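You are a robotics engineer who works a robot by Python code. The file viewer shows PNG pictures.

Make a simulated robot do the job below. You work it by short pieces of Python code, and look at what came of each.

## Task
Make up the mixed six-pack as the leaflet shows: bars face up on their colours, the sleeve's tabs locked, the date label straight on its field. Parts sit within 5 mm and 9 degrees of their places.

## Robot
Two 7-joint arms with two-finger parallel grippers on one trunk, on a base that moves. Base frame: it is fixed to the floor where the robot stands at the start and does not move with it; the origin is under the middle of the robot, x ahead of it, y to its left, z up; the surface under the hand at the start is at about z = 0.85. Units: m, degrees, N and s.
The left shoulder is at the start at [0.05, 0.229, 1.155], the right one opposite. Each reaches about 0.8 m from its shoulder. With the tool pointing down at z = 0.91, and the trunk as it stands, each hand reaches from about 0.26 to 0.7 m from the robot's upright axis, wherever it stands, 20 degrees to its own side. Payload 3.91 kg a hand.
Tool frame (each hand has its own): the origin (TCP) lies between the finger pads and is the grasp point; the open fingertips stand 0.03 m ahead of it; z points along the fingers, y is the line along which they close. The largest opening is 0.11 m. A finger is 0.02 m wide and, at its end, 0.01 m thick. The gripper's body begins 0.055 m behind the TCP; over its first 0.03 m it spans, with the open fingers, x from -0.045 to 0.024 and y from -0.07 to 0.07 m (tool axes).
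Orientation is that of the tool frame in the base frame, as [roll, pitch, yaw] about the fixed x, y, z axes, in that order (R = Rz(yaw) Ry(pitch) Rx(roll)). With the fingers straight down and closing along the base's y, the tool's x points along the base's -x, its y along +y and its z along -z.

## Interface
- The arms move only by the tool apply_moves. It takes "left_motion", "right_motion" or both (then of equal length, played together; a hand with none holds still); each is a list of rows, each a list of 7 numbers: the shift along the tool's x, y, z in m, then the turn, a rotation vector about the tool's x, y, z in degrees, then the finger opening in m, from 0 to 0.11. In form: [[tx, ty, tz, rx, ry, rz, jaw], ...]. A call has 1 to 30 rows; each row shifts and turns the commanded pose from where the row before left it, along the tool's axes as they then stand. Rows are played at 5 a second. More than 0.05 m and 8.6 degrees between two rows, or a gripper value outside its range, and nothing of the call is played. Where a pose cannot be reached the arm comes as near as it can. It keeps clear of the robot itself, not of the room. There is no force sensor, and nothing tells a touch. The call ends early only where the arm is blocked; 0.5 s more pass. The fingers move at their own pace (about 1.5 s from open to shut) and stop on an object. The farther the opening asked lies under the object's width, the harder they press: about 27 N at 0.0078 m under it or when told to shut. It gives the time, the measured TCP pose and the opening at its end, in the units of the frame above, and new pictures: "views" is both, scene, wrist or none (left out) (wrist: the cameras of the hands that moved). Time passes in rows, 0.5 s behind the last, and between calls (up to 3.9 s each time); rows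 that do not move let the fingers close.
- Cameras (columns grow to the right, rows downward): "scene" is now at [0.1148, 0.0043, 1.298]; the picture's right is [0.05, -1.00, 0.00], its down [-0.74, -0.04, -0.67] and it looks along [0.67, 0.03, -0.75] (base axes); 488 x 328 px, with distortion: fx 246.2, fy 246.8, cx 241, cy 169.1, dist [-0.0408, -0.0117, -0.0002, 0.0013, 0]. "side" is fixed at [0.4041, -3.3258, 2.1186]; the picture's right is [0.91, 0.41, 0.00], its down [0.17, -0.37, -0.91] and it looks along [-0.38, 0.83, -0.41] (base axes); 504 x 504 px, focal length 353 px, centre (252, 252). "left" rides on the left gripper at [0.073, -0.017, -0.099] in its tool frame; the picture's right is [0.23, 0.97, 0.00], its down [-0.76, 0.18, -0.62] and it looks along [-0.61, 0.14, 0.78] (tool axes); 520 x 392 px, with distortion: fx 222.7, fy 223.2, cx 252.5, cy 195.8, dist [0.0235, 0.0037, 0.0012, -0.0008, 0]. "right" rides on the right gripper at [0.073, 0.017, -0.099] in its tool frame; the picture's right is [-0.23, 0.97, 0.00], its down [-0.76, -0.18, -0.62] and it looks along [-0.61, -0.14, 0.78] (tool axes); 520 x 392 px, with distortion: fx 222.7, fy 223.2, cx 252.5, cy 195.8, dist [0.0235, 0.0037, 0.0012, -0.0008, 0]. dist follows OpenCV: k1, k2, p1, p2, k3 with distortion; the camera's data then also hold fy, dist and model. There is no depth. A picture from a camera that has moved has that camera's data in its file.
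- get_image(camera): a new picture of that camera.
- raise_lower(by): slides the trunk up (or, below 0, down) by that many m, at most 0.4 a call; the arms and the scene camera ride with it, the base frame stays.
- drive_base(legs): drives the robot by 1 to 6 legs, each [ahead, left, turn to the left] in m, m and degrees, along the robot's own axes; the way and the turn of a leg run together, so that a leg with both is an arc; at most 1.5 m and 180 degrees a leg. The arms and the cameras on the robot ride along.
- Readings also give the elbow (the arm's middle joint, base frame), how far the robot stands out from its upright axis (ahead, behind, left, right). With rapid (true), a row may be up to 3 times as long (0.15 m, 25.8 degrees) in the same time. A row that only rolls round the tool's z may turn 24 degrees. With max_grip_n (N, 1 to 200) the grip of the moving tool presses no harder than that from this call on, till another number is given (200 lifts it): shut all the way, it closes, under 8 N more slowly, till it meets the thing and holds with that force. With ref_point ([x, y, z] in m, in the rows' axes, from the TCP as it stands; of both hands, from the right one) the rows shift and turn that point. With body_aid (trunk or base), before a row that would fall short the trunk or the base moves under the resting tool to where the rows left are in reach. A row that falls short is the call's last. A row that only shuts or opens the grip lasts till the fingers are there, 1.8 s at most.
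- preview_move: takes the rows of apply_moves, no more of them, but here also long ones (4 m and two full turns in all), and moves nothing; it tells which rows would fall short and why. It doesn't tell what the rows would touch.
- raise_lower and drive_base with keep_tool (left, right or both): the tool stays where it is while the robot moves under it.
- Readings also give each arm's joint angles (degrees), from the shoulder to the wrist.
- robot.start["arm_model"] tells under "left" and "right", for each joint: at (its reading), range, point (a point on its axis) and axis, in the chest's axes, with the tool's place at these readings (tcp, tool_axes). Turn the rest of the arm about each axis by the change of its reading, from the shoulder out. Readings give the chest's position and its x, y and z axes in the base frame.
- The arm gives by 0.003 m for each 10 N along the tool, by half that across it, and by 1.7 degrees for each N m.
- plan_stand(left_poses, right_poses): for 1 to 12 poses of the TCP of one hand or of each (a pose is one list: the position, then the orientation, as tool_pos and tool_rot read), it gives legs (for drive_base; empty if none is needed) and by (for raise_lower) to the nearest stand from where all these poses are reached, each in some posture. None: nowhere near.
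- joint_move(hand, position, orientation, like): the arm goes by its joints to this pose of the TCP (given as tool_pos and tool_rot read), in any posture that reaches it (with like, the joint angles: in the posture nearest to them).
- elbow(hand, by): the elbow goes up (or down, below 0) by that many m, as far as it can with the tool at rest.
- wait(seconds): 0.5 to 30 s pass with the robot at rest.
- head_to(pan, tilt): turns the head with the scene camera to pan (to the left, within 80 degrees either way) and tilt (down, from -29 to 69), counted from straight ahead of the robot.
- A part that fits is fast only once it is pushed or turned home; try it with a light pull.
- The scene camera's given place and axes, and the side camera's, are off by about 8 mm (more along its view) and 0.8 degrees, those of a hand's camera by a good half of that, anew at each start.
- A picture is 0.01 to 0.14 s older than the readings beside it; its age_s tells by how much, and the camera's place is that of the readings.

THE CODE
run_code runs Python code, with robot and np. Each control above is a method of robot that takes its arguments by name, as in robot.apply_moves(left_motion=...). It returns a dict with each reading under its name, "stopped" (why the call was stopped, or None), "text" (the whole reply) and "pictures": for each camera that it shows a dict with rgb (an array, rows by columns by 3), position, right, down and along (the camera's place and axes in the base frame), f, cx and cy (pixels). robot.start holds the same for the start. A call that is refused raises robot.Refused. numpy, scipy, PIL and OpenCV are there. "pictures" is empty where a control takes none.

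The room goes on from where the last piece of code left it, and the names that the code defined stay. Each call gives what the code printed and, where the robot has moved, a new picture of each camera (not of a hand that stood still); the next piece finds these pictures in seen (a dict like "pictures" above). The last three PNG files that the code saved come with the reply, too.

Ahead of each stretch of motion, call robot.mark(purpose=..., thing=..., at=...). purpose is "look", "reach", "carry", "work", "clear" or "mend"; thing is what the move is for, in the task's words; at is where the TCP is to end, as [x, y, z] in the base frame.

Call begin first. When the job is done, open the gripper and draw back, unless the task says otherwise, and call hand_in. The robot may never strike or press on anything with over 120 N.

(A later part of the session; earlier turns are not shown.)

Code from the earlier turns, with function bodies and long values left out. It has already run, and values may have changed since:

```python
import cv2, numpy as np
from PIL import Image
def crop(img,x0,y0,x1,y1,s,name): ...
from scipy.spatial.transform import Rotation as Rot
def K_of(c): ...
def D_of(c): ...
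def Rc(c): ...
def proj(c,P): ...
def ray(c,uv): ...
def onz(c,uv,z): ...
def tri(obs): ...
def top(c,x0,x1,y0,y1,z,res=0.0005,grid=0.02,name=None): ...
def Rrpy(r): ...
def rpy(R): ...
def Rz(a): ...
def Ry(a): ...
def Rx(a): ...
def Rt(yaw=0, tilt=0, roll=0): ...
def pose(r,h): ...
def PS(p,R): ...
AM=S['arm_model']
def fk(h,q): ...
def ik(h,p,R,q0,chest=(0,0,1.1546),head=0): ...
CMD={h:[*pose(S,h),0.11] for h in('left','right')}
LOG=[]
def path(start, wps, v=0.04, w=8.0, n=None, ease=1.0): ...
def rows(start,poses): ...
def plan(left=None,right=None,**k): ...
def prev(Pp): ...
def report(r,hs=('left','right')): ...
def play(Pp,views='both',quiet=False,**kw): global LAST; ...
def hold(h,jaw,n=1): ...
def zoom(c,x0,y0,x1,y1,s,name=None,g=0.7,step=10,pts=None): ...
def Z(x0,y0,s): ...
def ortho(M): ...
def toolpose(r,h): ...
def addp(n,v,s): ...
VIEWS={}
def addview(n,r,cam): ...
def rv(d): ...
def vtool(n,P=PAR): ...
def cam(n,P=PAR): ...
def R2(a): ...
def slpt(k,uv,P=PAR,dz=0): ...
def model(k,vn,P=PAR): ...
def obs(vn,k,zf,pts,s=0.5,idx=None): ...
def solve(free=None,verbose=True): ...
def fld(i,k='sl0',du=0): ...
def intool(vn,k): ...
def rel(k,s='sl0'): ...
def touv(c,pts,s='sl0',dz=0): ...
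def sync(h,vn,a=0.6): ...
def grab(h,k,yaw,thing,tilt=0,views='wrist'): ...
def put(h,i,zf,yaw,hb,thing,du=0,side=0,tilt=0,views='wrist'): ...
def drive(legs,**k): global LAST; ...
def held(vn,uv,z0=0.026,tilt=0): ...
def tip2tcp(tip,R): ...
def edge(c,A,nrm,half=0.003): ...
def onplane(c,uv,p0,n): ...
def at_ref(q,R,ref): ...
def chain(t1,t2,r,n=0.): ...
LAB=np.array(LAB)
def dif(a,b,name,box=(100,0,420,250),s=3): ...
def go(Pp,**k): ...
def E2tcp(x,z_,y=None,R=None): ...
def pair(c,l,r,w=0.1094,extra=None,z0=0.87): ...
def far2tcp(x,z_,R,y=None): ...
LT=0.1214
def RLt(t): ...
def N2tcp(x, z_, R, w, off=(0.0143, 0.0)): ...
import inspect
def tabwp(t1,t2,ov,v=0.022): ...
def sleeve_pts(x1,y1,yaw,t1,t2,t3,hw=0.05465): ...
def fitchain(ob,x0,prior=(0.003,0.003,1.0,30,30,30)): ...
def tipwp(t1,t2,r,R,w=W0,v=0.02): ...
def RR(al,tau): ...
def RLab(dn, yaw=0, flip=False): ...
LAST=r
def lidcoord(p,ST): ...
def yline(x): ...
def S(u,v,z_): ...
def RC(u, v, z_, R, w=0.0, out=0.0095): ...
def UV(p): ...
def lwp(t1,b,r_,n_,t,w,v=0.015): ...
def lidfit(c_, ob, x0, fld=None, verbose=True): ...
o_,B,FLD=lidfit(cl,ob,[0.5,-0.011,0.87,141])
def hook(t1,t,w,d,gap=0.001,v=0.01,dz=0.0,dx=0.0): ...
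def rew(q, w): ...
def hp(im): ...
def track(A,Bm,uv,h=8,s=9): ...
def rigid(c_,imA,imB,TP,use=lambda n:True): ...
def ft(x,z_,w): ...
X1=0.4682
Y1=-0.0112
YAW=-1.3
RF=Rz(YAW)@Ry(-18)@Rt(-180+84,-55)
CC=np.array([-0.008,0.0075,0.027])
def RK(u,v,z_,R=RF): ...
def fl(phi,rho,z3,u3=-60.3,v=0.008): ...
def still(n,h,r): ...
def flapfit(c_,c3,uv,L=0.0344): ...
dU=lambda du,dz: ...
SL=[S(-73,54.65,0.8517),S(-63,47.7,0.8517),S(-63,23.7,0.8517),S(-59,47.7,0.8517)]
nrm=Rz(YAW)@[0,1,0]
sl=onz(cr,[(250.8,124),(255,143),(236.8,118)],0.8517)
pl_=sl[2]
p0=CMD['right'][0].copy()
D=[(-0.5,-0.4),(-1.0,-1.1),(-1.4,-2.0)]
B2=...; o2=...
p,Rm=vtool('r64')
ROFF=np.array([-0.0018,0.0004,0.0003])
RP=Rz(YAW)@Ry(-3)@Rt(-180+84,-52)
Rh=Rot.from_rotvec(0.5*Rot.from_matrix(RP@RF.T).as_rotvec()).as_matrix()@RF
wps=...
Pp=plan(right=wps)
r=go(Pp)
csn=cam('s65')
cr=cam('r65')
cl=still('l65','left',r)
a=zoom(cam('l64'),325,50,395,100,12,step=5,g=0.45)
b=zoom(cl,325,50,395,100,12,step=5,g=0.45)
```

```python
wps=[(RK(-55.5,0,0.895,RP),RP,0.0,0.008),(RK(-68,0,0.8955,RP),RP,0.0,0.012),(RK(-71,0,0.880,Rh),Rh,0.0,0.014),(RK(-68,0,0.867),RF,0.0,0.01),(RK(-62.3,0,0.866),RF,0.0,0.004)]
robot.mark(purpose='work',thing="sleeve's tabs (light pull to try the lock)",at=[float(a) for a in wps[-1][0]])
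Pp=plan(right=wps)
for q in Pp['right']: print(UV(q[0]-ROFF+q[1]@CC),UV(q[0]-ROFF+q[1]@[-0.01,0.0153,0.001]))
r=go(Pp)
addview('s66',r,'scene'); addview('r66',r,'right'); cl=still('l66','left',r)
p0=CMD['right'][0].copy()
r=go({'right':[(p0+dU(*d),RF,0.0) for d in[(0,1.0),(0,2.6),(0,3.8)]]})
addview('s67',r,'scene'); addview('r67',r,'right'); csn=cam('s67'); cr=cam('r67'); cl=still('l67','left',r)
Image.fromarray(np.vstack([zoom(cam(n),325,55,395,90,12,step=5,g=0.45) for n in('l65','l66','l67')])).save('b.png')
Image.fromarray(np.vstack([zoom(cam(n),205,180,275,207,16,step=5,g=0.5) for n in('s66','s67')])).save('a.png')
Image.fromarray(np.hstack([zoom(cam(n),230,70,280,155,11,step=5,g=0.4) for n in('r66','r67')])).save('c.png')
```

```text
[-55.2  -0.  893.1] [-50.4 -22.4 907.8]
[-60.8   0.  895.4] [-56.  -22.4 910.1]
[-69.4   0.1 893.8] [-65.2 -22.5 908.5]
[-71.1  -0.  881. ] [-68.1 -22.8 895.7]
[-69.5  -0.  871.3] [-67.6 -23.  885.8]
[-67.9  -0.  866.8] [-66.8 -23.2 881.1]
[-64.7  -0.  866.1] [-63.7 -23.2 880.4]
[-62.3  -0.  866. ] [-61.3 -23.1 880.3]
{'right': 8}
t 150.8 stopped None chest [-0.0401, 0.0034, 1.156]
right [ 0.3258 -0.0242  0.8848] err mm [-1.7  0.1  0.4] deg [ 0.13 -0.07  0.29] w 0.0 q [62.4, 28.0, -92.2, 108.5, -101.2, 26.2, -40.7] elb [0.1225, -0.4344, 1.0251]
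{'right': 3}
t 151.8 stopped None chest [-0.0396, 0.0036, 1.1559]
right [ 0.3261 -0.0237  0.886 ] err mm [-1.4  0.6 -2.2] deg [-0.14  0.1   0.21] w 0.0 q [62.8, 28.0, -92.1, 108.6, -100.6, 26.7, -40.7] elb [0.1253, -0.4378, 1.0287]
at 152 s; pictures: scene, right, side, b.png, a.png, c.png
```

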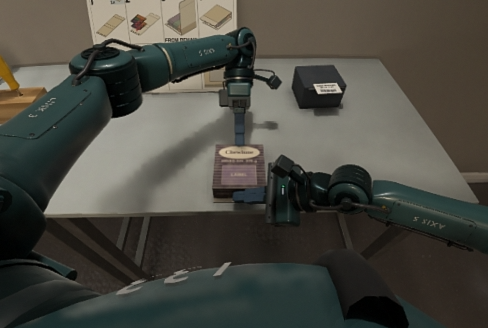

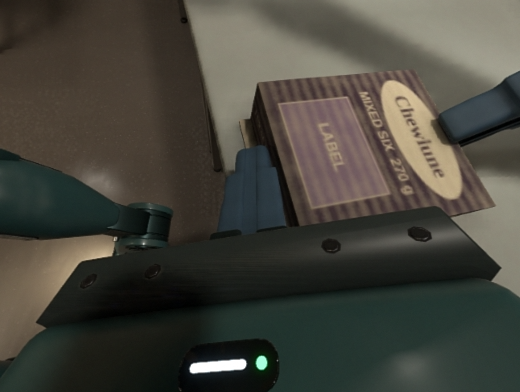

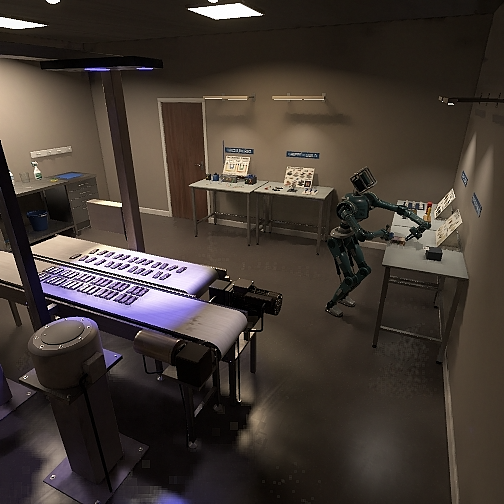

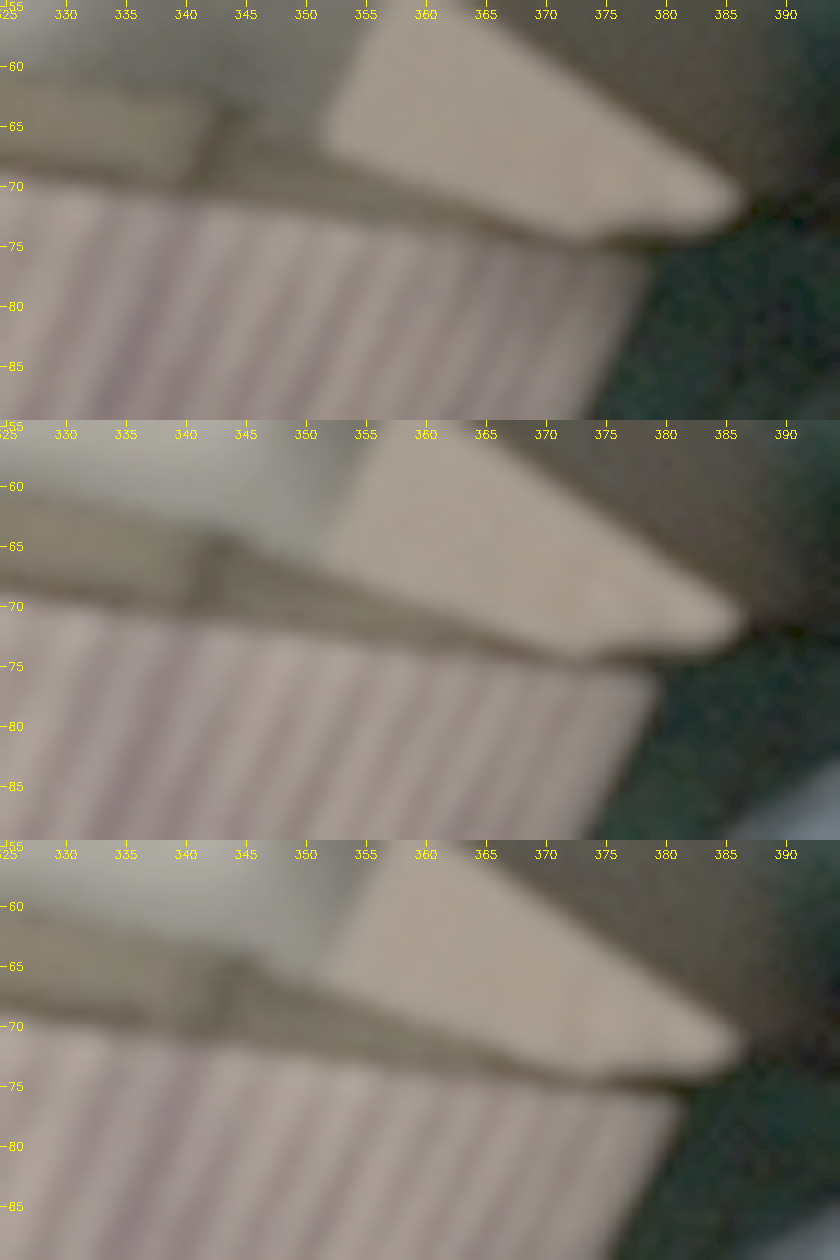

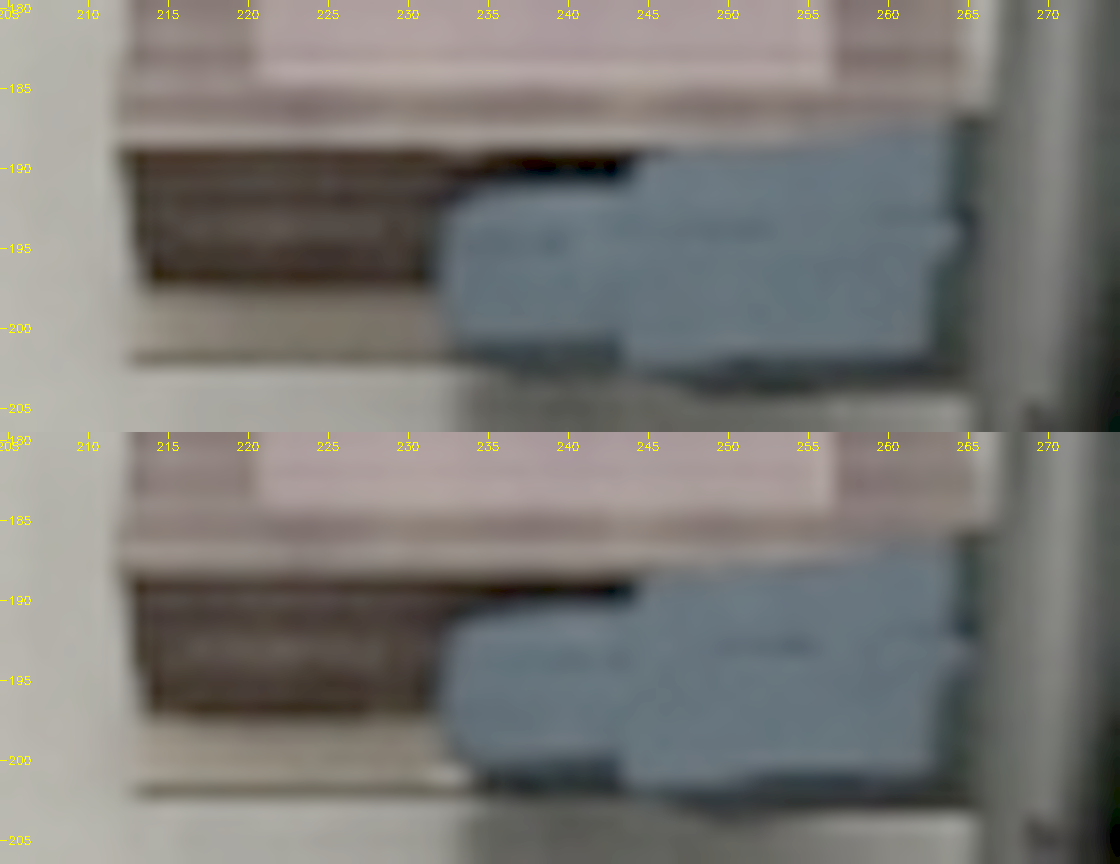

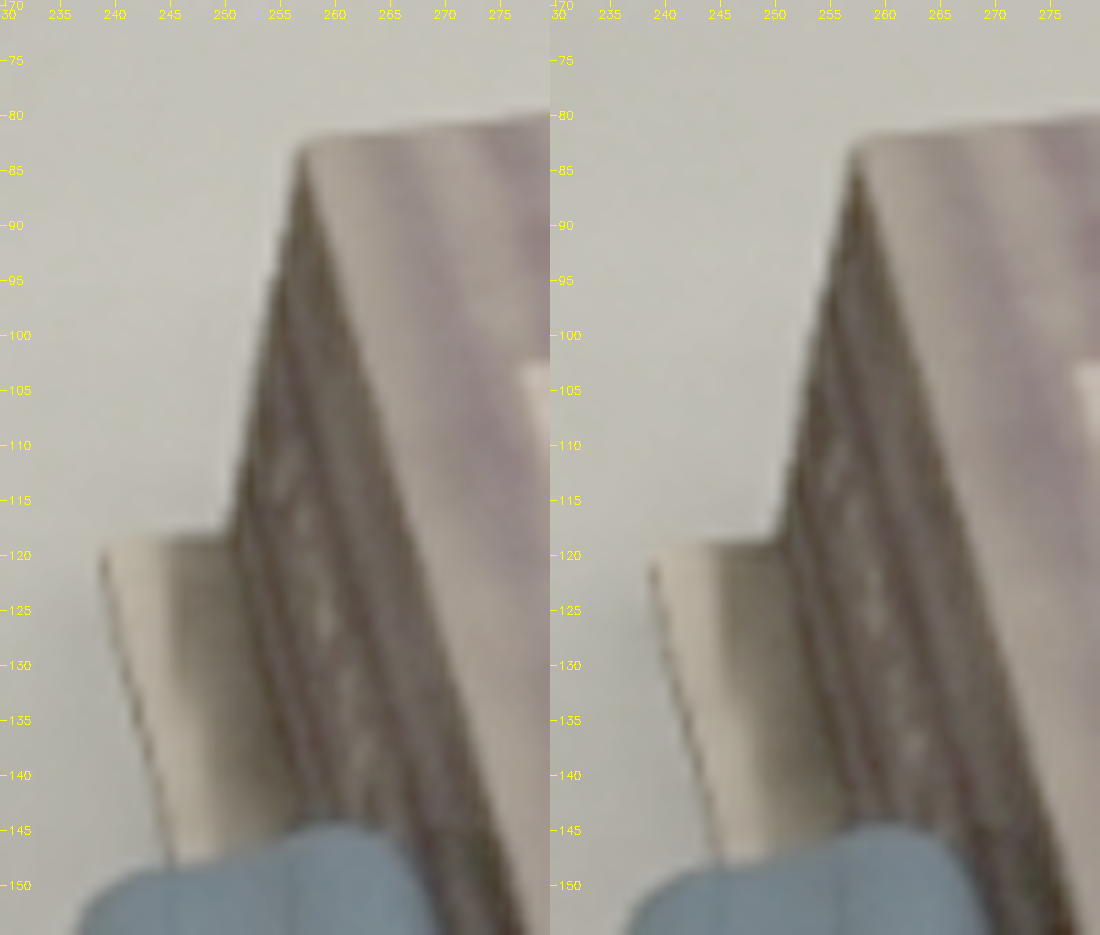

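```python
ch=np.array(LAST['chest position']); ax=np.array(LAST['chest axes']); hd=np.degrees(np.arctan2(ax[0][1],ax[0][0])); print(ch,hd,LAST['right_joint angles'])
zoom(csn,280,50,360,120,12,'a.png',pts=proj(csn,LAB))
def ikall(h,p,R_,n=40,seed=0,ch=ch,hd=hd):
    rng=np.random.default_rng(seed); lo,hi=np.array(AM[h]['range']).T; out=[]
    for i in range(n):
        q0=np.r_[rng.uniform(30,100),rng.uniform(0,50),rng.uniform(-110,-20),80,rng.uniform(-150,150),rng.uniform(-90,90),rng.uniform(-160,160)]
        q,e,ea,el=ik(h,p,R_,q0,chest=ch,head=hd)
        if e<0.5 and ea<0.5: out.append((min((q-lo).min(),(hi-q).min()),q,el))
    return sorted(out,key=lambda a:-a[0])
for flip in(True,False):
    for n,tip,R_ in[('pick',[0.618,-0.252,0.928],RLab(7,3.6,flip)),('place',[0.366,-0.01,0.901],RLab(21,-1.3,flip))]:
        sol=ikall('right',tip2tcp(tip,R_),R_,n=24); print(flip,n,len(sol))
        for m,q,el in sol[:2]+sol[len(sol)//2:len(sol)//2+2]+sol[-2:]: print('   ',round(m),q.round(0),el.round(2))
```

```text
[-0.0396  0.0036  1.1559] -19.86464505868479 [62.8, 28.0, -92.1, 108.6, -100.6, 26.7, -40.7]
True pick 23
    29 [ 36.   6. -34.  73.   1. -20. 112.] [ 0.11 -0.31  0.92]
    26 [ 34.   3. -29.  73.   7. -20. 101.] [ 0.1  -0.3   0.91]
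    9 [  29.  -12.   -7.   73. -155.   25. -122.] [ 0.11 -0.22  0.9 ]
    8 [ 50.  18. -62.  73. -22. -23. 164.] [ 0.12 -0.38  0.97]
    1 [ 45.  15. -53.  73. 163.  21. -31.] [ 0.12 -0.36  0.95]
    1 [  31.   -4.  -19.   73. -163.   21.  -99.] [ 0.1  -0.26  0.9 ]
True place 22
    24 [ 18.   1. -75. 114. -40. -78. 145.] [ 0.03 -0.25  0.86]
    22 [ 13.  -1. -71. 114. -42. -75. 141.] [ 0.01 -0.23  0.86]
    9 [-13. -14. -54. 114. 129.  53. -62.] [-0.09 -0.12  0.86]
    6 [ 42.   4. -92. 114. -26. -92. 166.] [ 0.12 -0.3   0.92]
    1 [  92.  -16. -127.  114. -163.   97.   41.] [ 0.24 -0.24  1.16]
    1 [ 101.  -22. -131.  114. -156.   93.   52.] [ 0.24 -0.2   1.2 ]
False pick 21
    45 [ 67.  22. -91.  73. -30. -31.  18.] [ 0.15 -0.41  1.04]
    45 [ 68.  22. -93.  73. -30. -32.  20.] [ 0.15 -0.41  1.05]
    24 [ 33.   1. -26.  73.  10. -20. -86.] [ 0.1  -0.29  0.91]
    20 [ 32.  -3. -20.  73.  15. -21. -97.] [ 0.1  -0.27  0.9 ]
    1 [ 45.  15. -53.  73. 163.  21. 149.] [ 0.12 -0.36  0.95]
    1 [ 53.  19. -68.  73. 155.  25. 171.] [ 0.13 -0.39  0.98]
False place 18
    21 [ 10.  -2. -69. 114. -43. -73. -41.] [-0.   -0.22  0.85]
    21 [ 47.   3. -96. 114. -22. -94.  -9.] [ 0.14 -0.3   0.94]
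    4 [  97.  -19. -130.  114.   21.  -95.   47.] [ 0.24 -0.22  1.18]
    3 [ 45.   3. -95. 114. 156.  93. 169.] [ 0.14 -0.3   0.93]
    1 [  92.  -16. -127.  114. -163.   97. -139.] [ 0.24 -0.24  1.16]
    1 [-24. -22. -49. 114. 129.  42. 107.] [-0.12 -0.07  0.89]
at 152 s; pictures: a.png
```

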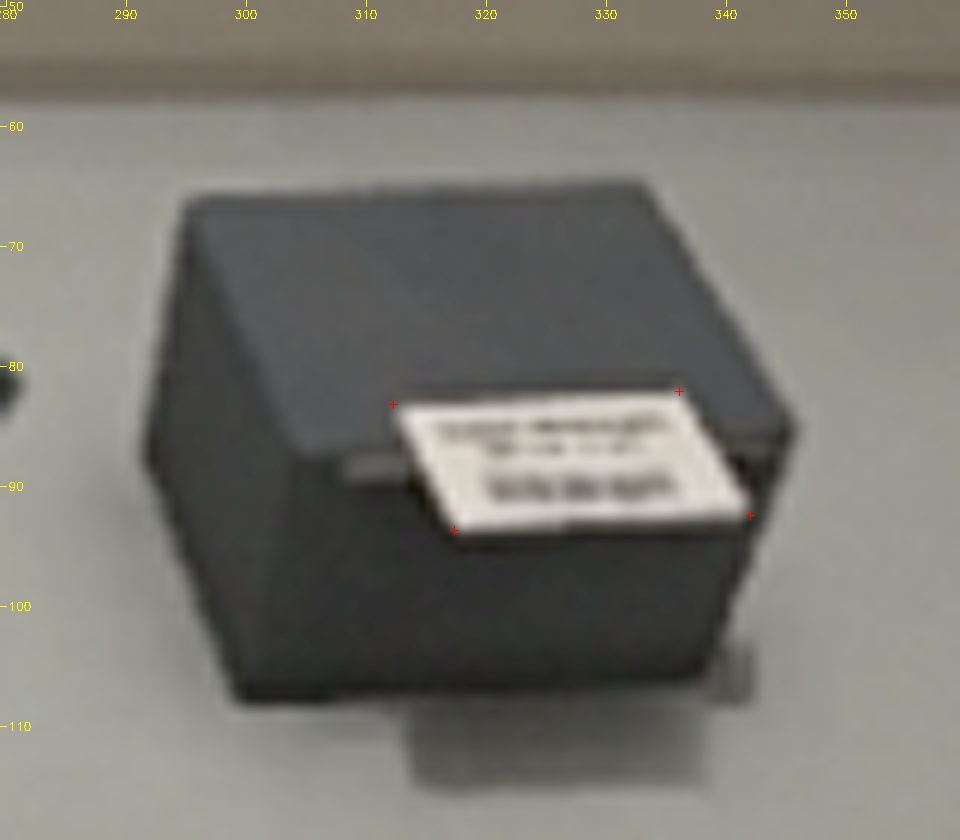

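```python
p0=CMD['right'][0].copy(); pl,Rl,wl=CMD['left']
Pr=[(p0+dU(*d),RF,0.0) for d in[(-0.2,-1.8),(-1.5,-3.6),(-6,-3.6)]]
Pr+=path(list(Pr[-1]),[(p0+[-0.022,-0.015,0.012],RF,0.0,0.022),(np.array([0.305,-0.115,0.945]),RF,0.02,0.035)])
RLh=RLt(20); hov=tip2tcp([0.435,-0.010,0.945],RLh)
Pl=[(pl,Rl,wl),(pl,Rl,wl),(pl+[0.0006,0,0.002],Rl,wl),(pl+[0.002,0,0.0065],Rl,wl)]
Pl+=path(list(Pl[-1]),[(pl+[0.002,0,0.025],RLt(36),wl,0.02),(hov,RLh,0.0,0.03)],n=len(Pr)-4)
Pl=[(a,b,wl if i<6 else 0.0) for i,(a,b,_) in enumerate(Pl)]
print(len(Pr),len(Pl))
robot.mark(purpose='clear',thing='closed sleeve',at=[float(a) for a in Pr[-1][0]])
r=go({'right':Pr,'left':Pl})
addview('s68',r,'scene'); addview('r68',r,'right'); addview('l68',r,'left'); csn=cam('s68'); cr=cam('r68'); cl=cam('l68')
zoom(csn,200,130,300,215,10,'a.png',step=10,g=0.6)
zoom(cl,160,20,460,240,4,'b.png',step=20,g=0.6)
zoom(cr,220,0,480,200,4,'c.png',step=20,g=0.5)
```

```text
8 8
{'right': 8, 'left': 8}
t 153.9 stopped None chest [-0.0382, 0.0048, 1.1558]
right [ 0.3066 -0.1161  0.9434] err mm [ 1.6 -1.1 -1.6] deg [-0.08 -0.07  0.37] w 0.0202 q [67.7, 45.9, -86.6, 118.7, -80.0, 32.5, -56.5] elb [0.0596, -0.4994, 1.0698]
left [ 0.444  -0.009   0.9742] err mm [-1.3  1.2  1. ] deg [ 0.09 -0.3  -0.  ] w 0.0001 q [91.0, 35.4, -92.0, 86.1, -70.6, 95.6, -20.0] elb [0.3918, 0.2663, 1.1621]
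at 154 s; pictures: scene, right, left, side, a.png, b.png, c.png
```

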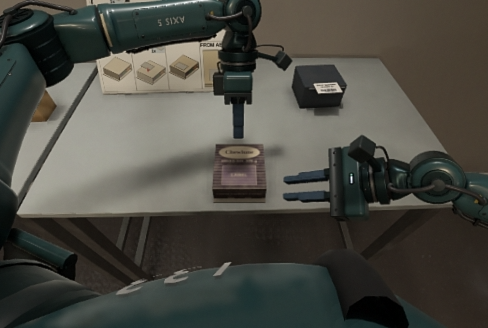

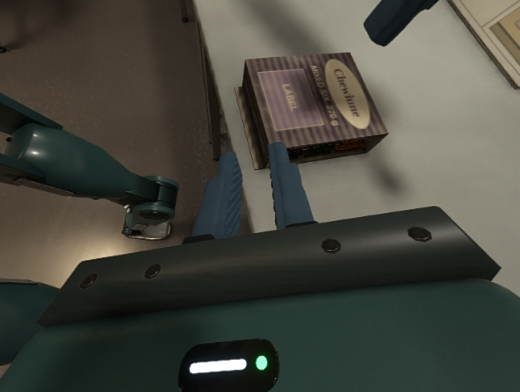

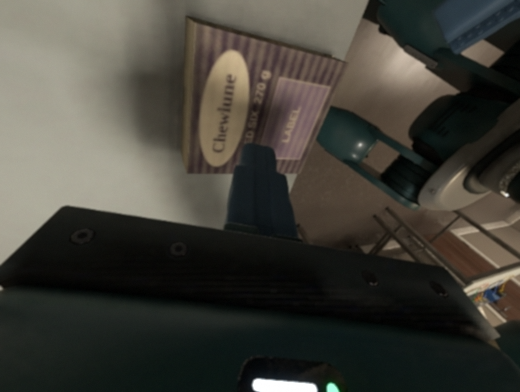

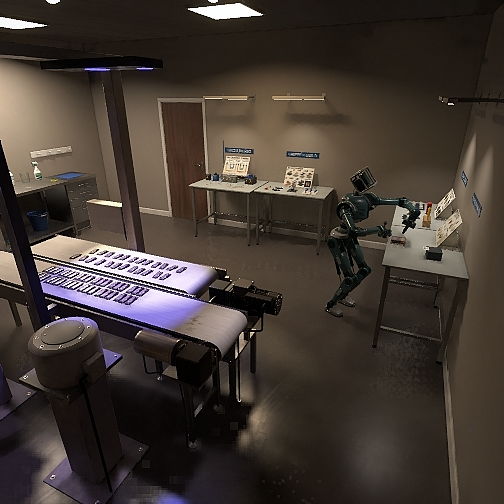

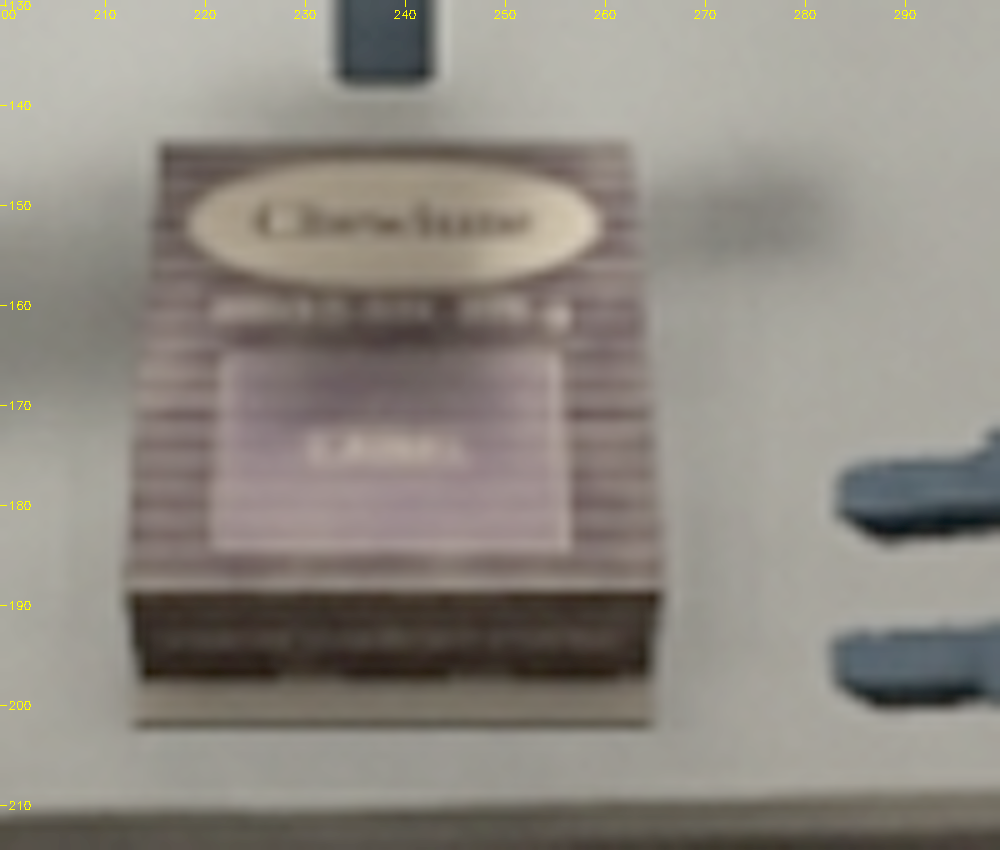

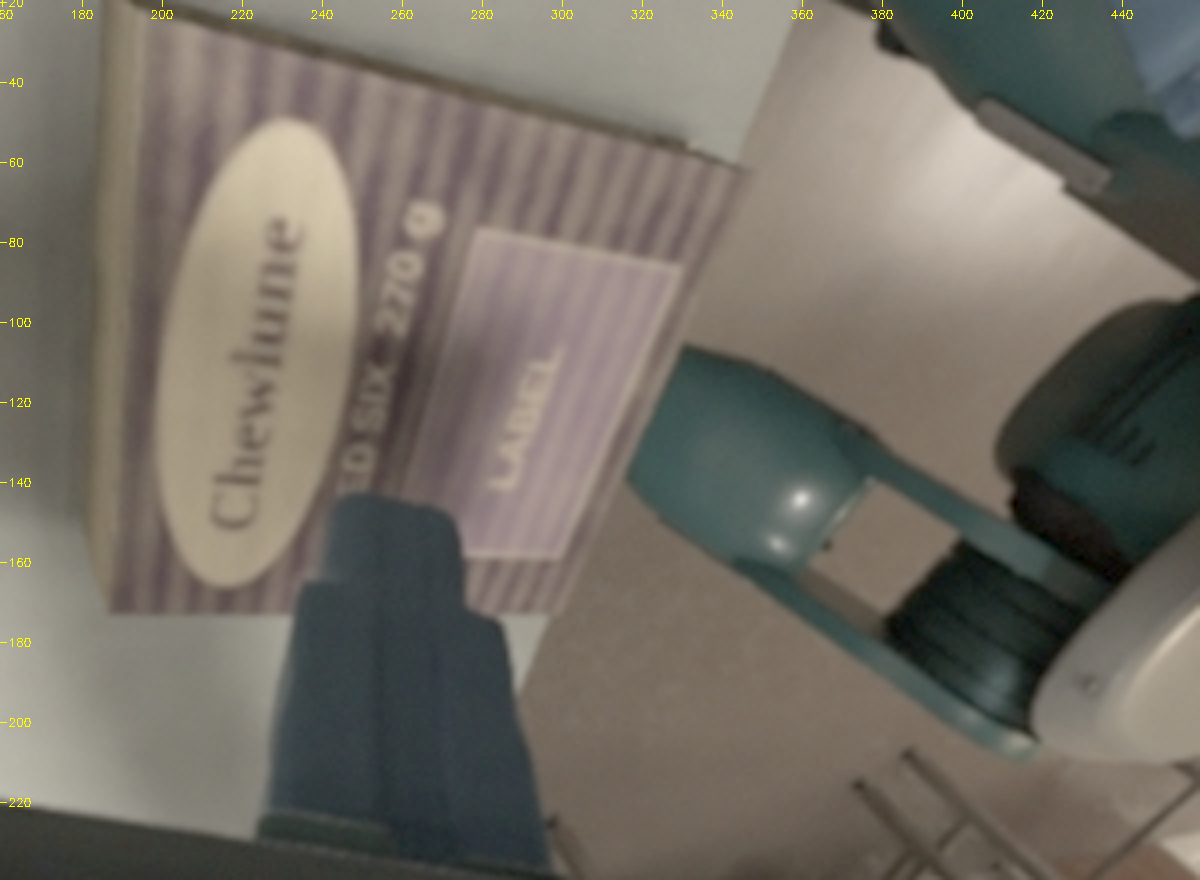

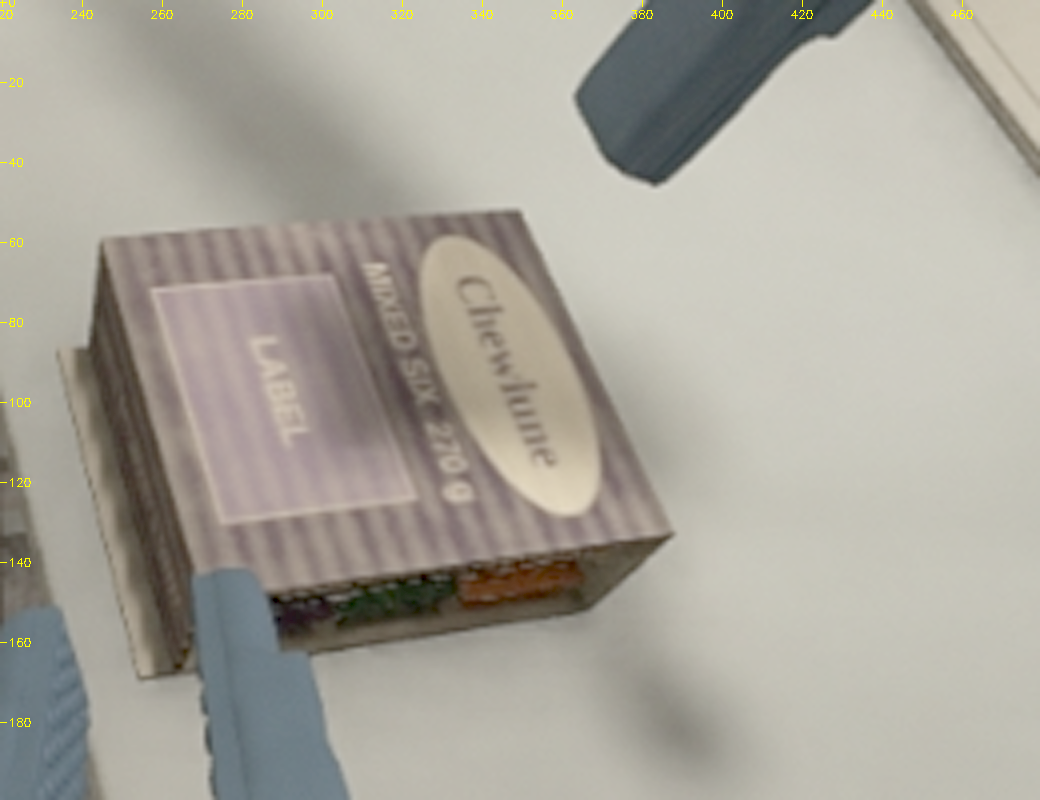

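```python
ch=np.array(r['chest position']); ax=np.array(r['chest axes']); hd=np.degrees(np.arctan2(ax[0][1],ax[0][0]))
RPK=RLab(7,3.6,False); pJ=np.array([0.44,-0.262,0.96])
q0=np.array(r['right_joint angles']); qg,e,ea,el=ik('right',pJ,RPK,np.array([67,38,-88,100,-45,-30,10.]),chest=ch,head=hd); print(qg.round(1),e,ea,el)
BODY=np.array([[x,y,z] for x in(-0.045,0.024) for y in(-0.07,0.07) for z in(-0.055,-0.11)]+[[0.085,0.03,-0.11],[0.085,0.0,-0.11],[0.01,0.025,0.03],[-0.01,-0.025,0.03],[0.01,-0.025,0.03],[-0.01,0.025,0.03]])
for f in np.linspace(0,1,9):
    a,b,_=fk('right',q0+f*(qg-q0)); a=Rz(hd)@a+ch; b=Rz(hd)@b; Bp=a+BODY@b.T; print(a.round(3),b[:,2].round(2),'min z %.3f max y %.3f'%(Bp[:,2].min(),Bp[:,1].max()))
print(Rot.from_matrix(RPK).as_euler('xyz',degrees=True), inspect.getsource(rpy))
```

```text
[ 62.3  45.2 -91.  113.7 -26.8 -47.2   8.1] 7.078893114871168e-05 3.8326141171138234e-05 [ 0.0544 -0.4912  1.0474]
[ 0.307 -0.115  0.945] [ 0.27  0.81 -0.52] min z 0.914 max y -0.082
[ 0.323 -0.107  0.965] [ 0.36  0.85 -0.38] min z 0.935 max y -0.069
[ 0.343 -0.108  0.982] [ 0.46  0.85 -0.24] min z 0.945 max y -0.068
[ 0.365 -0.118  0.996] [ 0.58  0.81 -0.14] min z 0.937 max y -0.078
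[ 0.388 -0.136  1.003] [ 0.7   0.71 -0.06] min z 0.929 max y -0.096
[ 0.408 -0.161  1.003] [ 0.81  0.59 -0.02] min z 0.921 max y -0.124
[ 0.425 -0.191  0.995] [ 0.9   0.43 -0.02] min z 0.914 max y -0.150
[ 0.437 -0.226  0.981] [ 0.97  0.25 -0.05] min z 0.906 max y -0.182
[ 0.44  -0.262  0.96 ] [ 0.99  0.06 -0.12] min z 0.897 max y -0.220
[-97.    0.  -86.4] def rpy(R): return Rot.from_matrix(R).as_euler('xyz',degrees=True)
at 154 s; pictures: none, as the robot has not moved
```

```python
robot.mark(purpose='reach',thing='date label',at=[float(a) for a in pJ])
r=robot.joint_move(hand='right',position=[float(a) for a in pJ],orientation=[float(a) for a in rpy(RPK)],like=[float(a) for a in qg])
print(r['text']); LOG.append(r); LAST=r
CMD['right']=[pJ.copy(),RPK.copy(),0.02]
cr=still('r69','right',r)
VIEWS['s69']=dict(c=robot.get_image(camera='scene')['pictures']['scene'],cam='scene',tp=None,w=None); addp('v_s69',np.zeros(6),[.0006]*3+[.08]*3); csn=cam('s69')
ST=[X1,Y1,YAW,90,90,90]; o=sleeve_pts(*ST); P=np.array(list(o.values()))
zoom(cr,0,0,520,392,2,'a.png',step=20,pts=proj(cr,np.r_[P,LAB]))
print(proj(cr,[o['c1R'],o['fR'],o['c2R'],o['c3R']]),proj(cr,LAB))
```

```text
clock: 156.9
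left_tool_pos: [0.4442, -0.0089, 0.974]
left_tool_rot: [160.0, 0.0, -91.3]
left_width: 0.0001
left_joint angles: [90.9, 35.3, -92.0, 85.9, -70.4, 95.7, -20.2]
left_elbow: [0.3901, 0.2656, 1.1571]
right_tool_pos: [0.4392, -0.2616, 0.9609]
right_tool_rot: [-97.2, -0.1, -86.3]
right_width: 0.0202
right_joint angles: [59.0, 45.0, -86.8, 113.6, -25.8, -46.1, 4.5]
right_elbow: [0.048, -0.485, 1.0349]
trunk travel left (down, up): [-0.375, 0.128]
robot x, y, heading: [-0.0391, 0.0028, -19.6]
stands out: [0.577, 0.295, 0.455, 0.494]
chest position: [-0.0383, 0.0049, 1.1556]
chest axes: [[0.9405, -0.3398, 0.0], [0.3398, 0.9405, 0.0], [0.0, 0.0, 1.0]]
head pan, tilt: [17.9, 52.1]
[[375.0387 272.7526]
 [481.9765 447.6964]
 [344.2961 279.8065]
 [416.1379 429.808 ]] [[265.2336 112.6922]
 [254.6197  58.1208]
 [261.4706  61.0595]
 [272.6456 122.1771]]
at 157 s; pictures: scene, right, side, a.png
```

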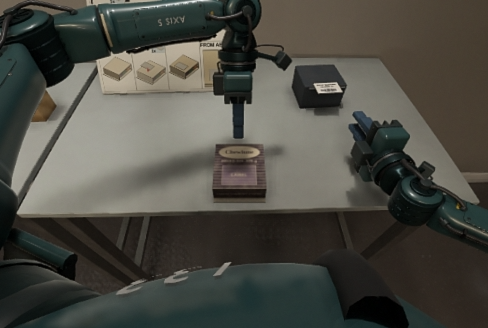

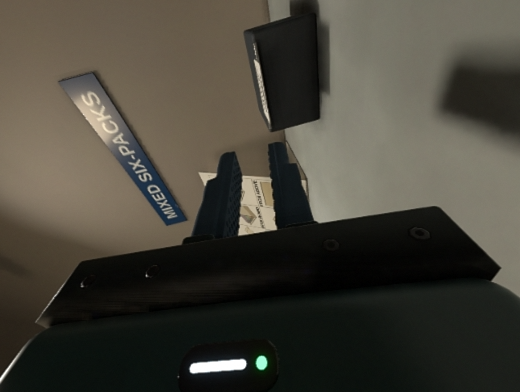

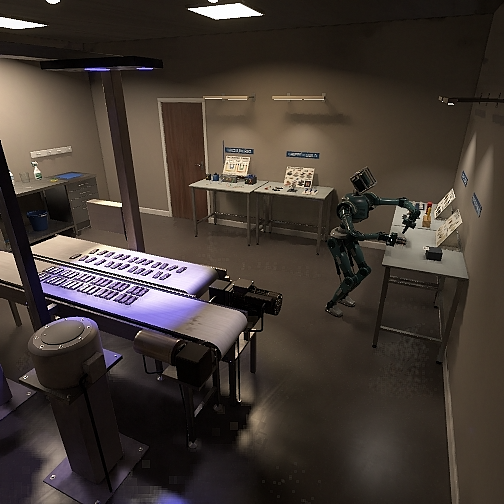

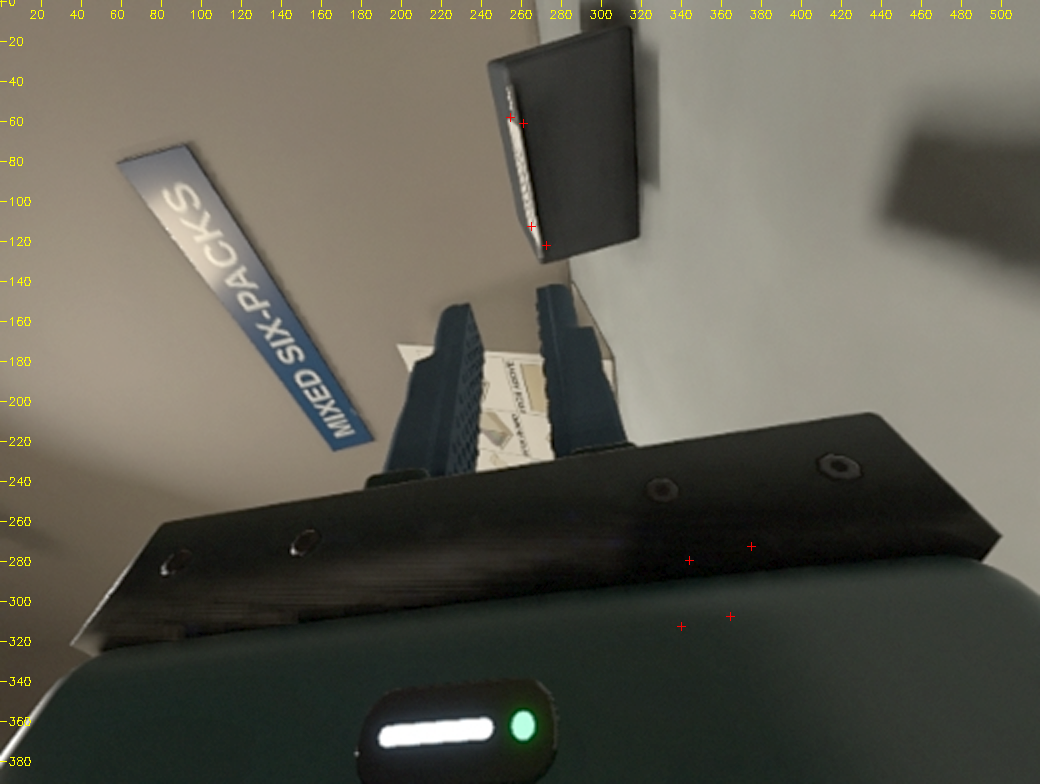

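```python
c68=cam('r68')
o2,B2,_=lidfit(c68,[('c2R',(388,133)),('c2L',(349.7,52.3)),('c3L',(245.3,59.3)),('f0R',(324,124)),('f1R',(274.7,130.3)),('f1L',(257,71.7)),('f0L',(303,68))],[0.468,-0.011,0.888,180],fld=FLD)
print('c2',UV(o2),'c3',UV(o2+B2[:,0]*LT))
print('lip',[UV(a) for a in onz(c68,[(254,168.7),(233.7,87)],0.8517)],'c1R',UV(onz(c68,[(366,152.5)],0.8505)[0]))
pts=[S(u,-51.6,z_) for u in(-56.8,-20,-18.4,18.4,20,56.8) for z_ in(0.8592,0.8745)]
zoom(c68,270,125,395,172,10,'a.png',step=10,g=0.4,pts=proj(c68,pts))
zoom(c68,270,125,395,172,10,'b.png',step=10,g=0.4)
zoom(cr,235,20,300,140,8,'c.png',step=10,pts=proj(cr,LAB))
```

```text
origin [ 0.4677 -0.0102  0.8866] b 179.9 v axis [ 0.025  1.    -0.004] field [] res [ 0.3 -0.3 -0.2  0.1  1.  -0.2  0.   0.4 -0.2  0.3 -0.3 -0.3 -0.6  0.1]
c2 [ 60.1   1.  886.6] c3 [-61.3   1.3 886.9]
lip [array([-73.9, -53.3, 851.7]), array([-73.4,  55.6, 851.7])] c1R [ 59.2 -54.4 850.5]
at 157 s; pictures: a.png, b.png, c.png
```

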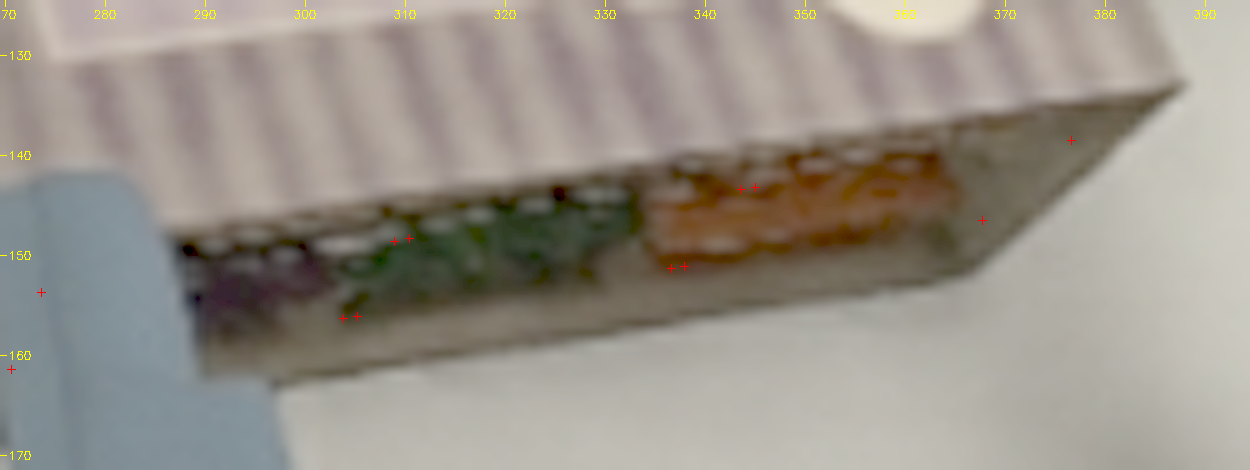

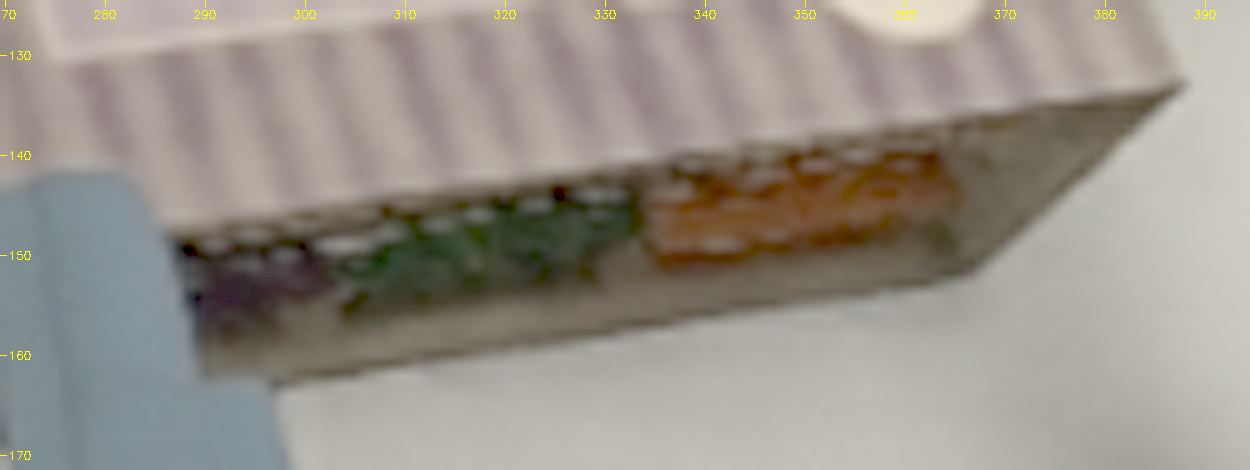

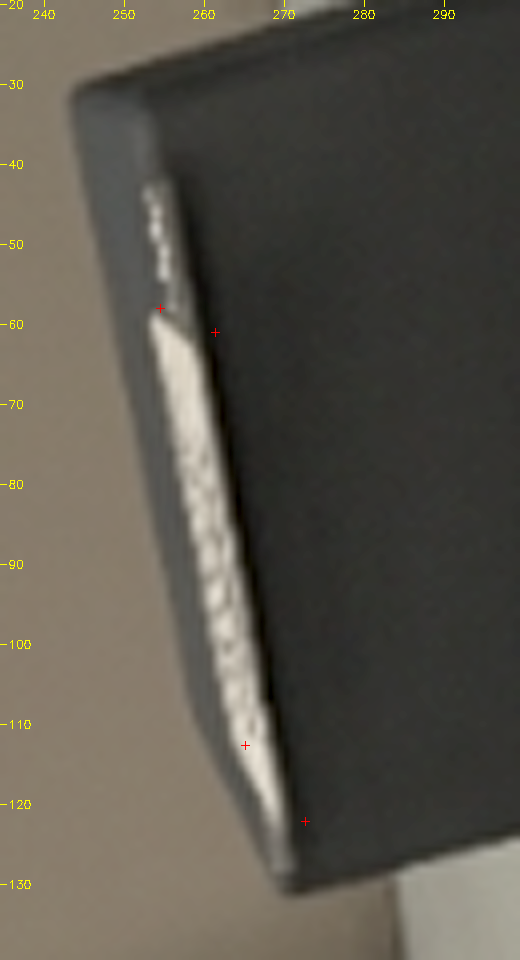

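```python
zoom(csn,300,72,350,102,22,'a.png',step=5,g=1.0,pts=proj(csn,LAB))
SP=[(312.3,83.0),(336.2,81.8),(342.3,92.3),(317.4,93.7)]
RP_=[(263.8,113),(253.3,58),(259.3,62.5),(270,124)]
for a,b in zip(SP,RP_):
    e=tri([(csn,a),(cr,b)]); print(e[0].round(4),e[1])
print(np.array(LAB).round(4))
```

```text
[ 0.6509 -0.2145  0.9261] [array([ 0.3, -0.4]), array([0.9, 0.4])]
[ 0.6557 -0.2814  0.9259] [array([ 0.3, -0.3]), array([0.8, 0.5])]
[ 0.6087 -0.2847  0.9252] [array([ 0.3, -0.3]), array([0.9, 0.5])]
[ 0.6039 -0.218   0.9255] [array([ 0.4, -0.6]), array([1.2, 0.6])]
[[ 0.6523 -0.2147  0.925 ]
 [ 0.6564 -0.2814  0.9251]
 [ 0.6119 -0.2854  0.9232]
 [ 0.6075 -0.2188  0.9228]]
at 157 s; pictures: a.png
```

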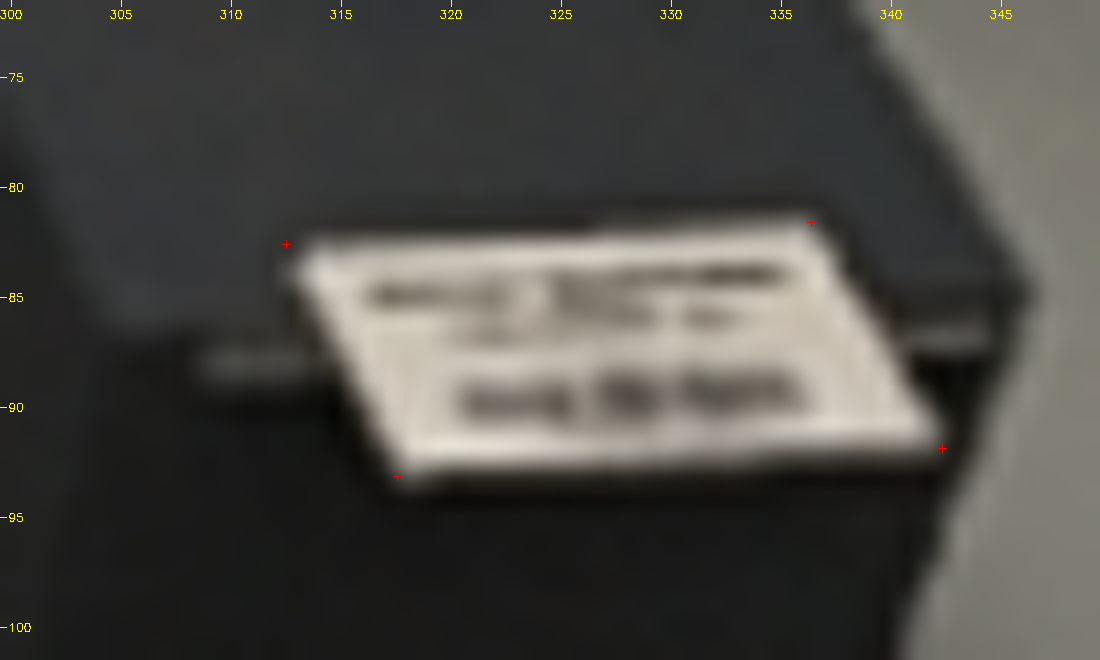

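```python
RG=RLab(4,3.8,False); ex=Rz(3.8)@[1,0,0]
NE=np.array([0.607,-0.2515,0.9257])
pre=tip2tcp(NE-0.018*ex+[0,0,0.003],RG)
robot.mark(purpose='reach',thing='date label',at=[float(a) for a in pre])
r=go(plan(right=[(pre+[-0.045,-0.003,0.008],RG,0.02,0.035),(pre,RG,0.02,0.02)]))
addview('r70',r,'right'); addview('s70',r,'scene'); cr=cam('r70'); csn=cam('s70')
LAB2=np.array([[0.6509,-0.2145,0.9258],[0.6555,-0.2814,0.9258],[0.6092,-0.2847,0.9255],[0.6046,-0.218,0.9255]])
zoom(cr,200,0,340,200,6,'a.png',step=10,pts=proj(cr,LAB2),g=0.55)
zoom(csn,295,65,395,135,10,'b.png',step=10,pts=proj(csn,LAB2))
```

```text
{'right': 6}
t 158.6 stopped None chest [-0.0389, 0.005, 1.1547]
right [ 0.5603 -0.2553  0.9317] err mm [ 1.1 -0.6  0.9] deg [ 0.19  0.11 -0.1 ] w 0.0202 q [59.1, 26.1, -82.6, 81.1, -35.6, -32.4, 13.4] elb [0.1226, -0.4237, 1.0087]
at 159 s; pictures: scene, right, side, a.png, b.png
```

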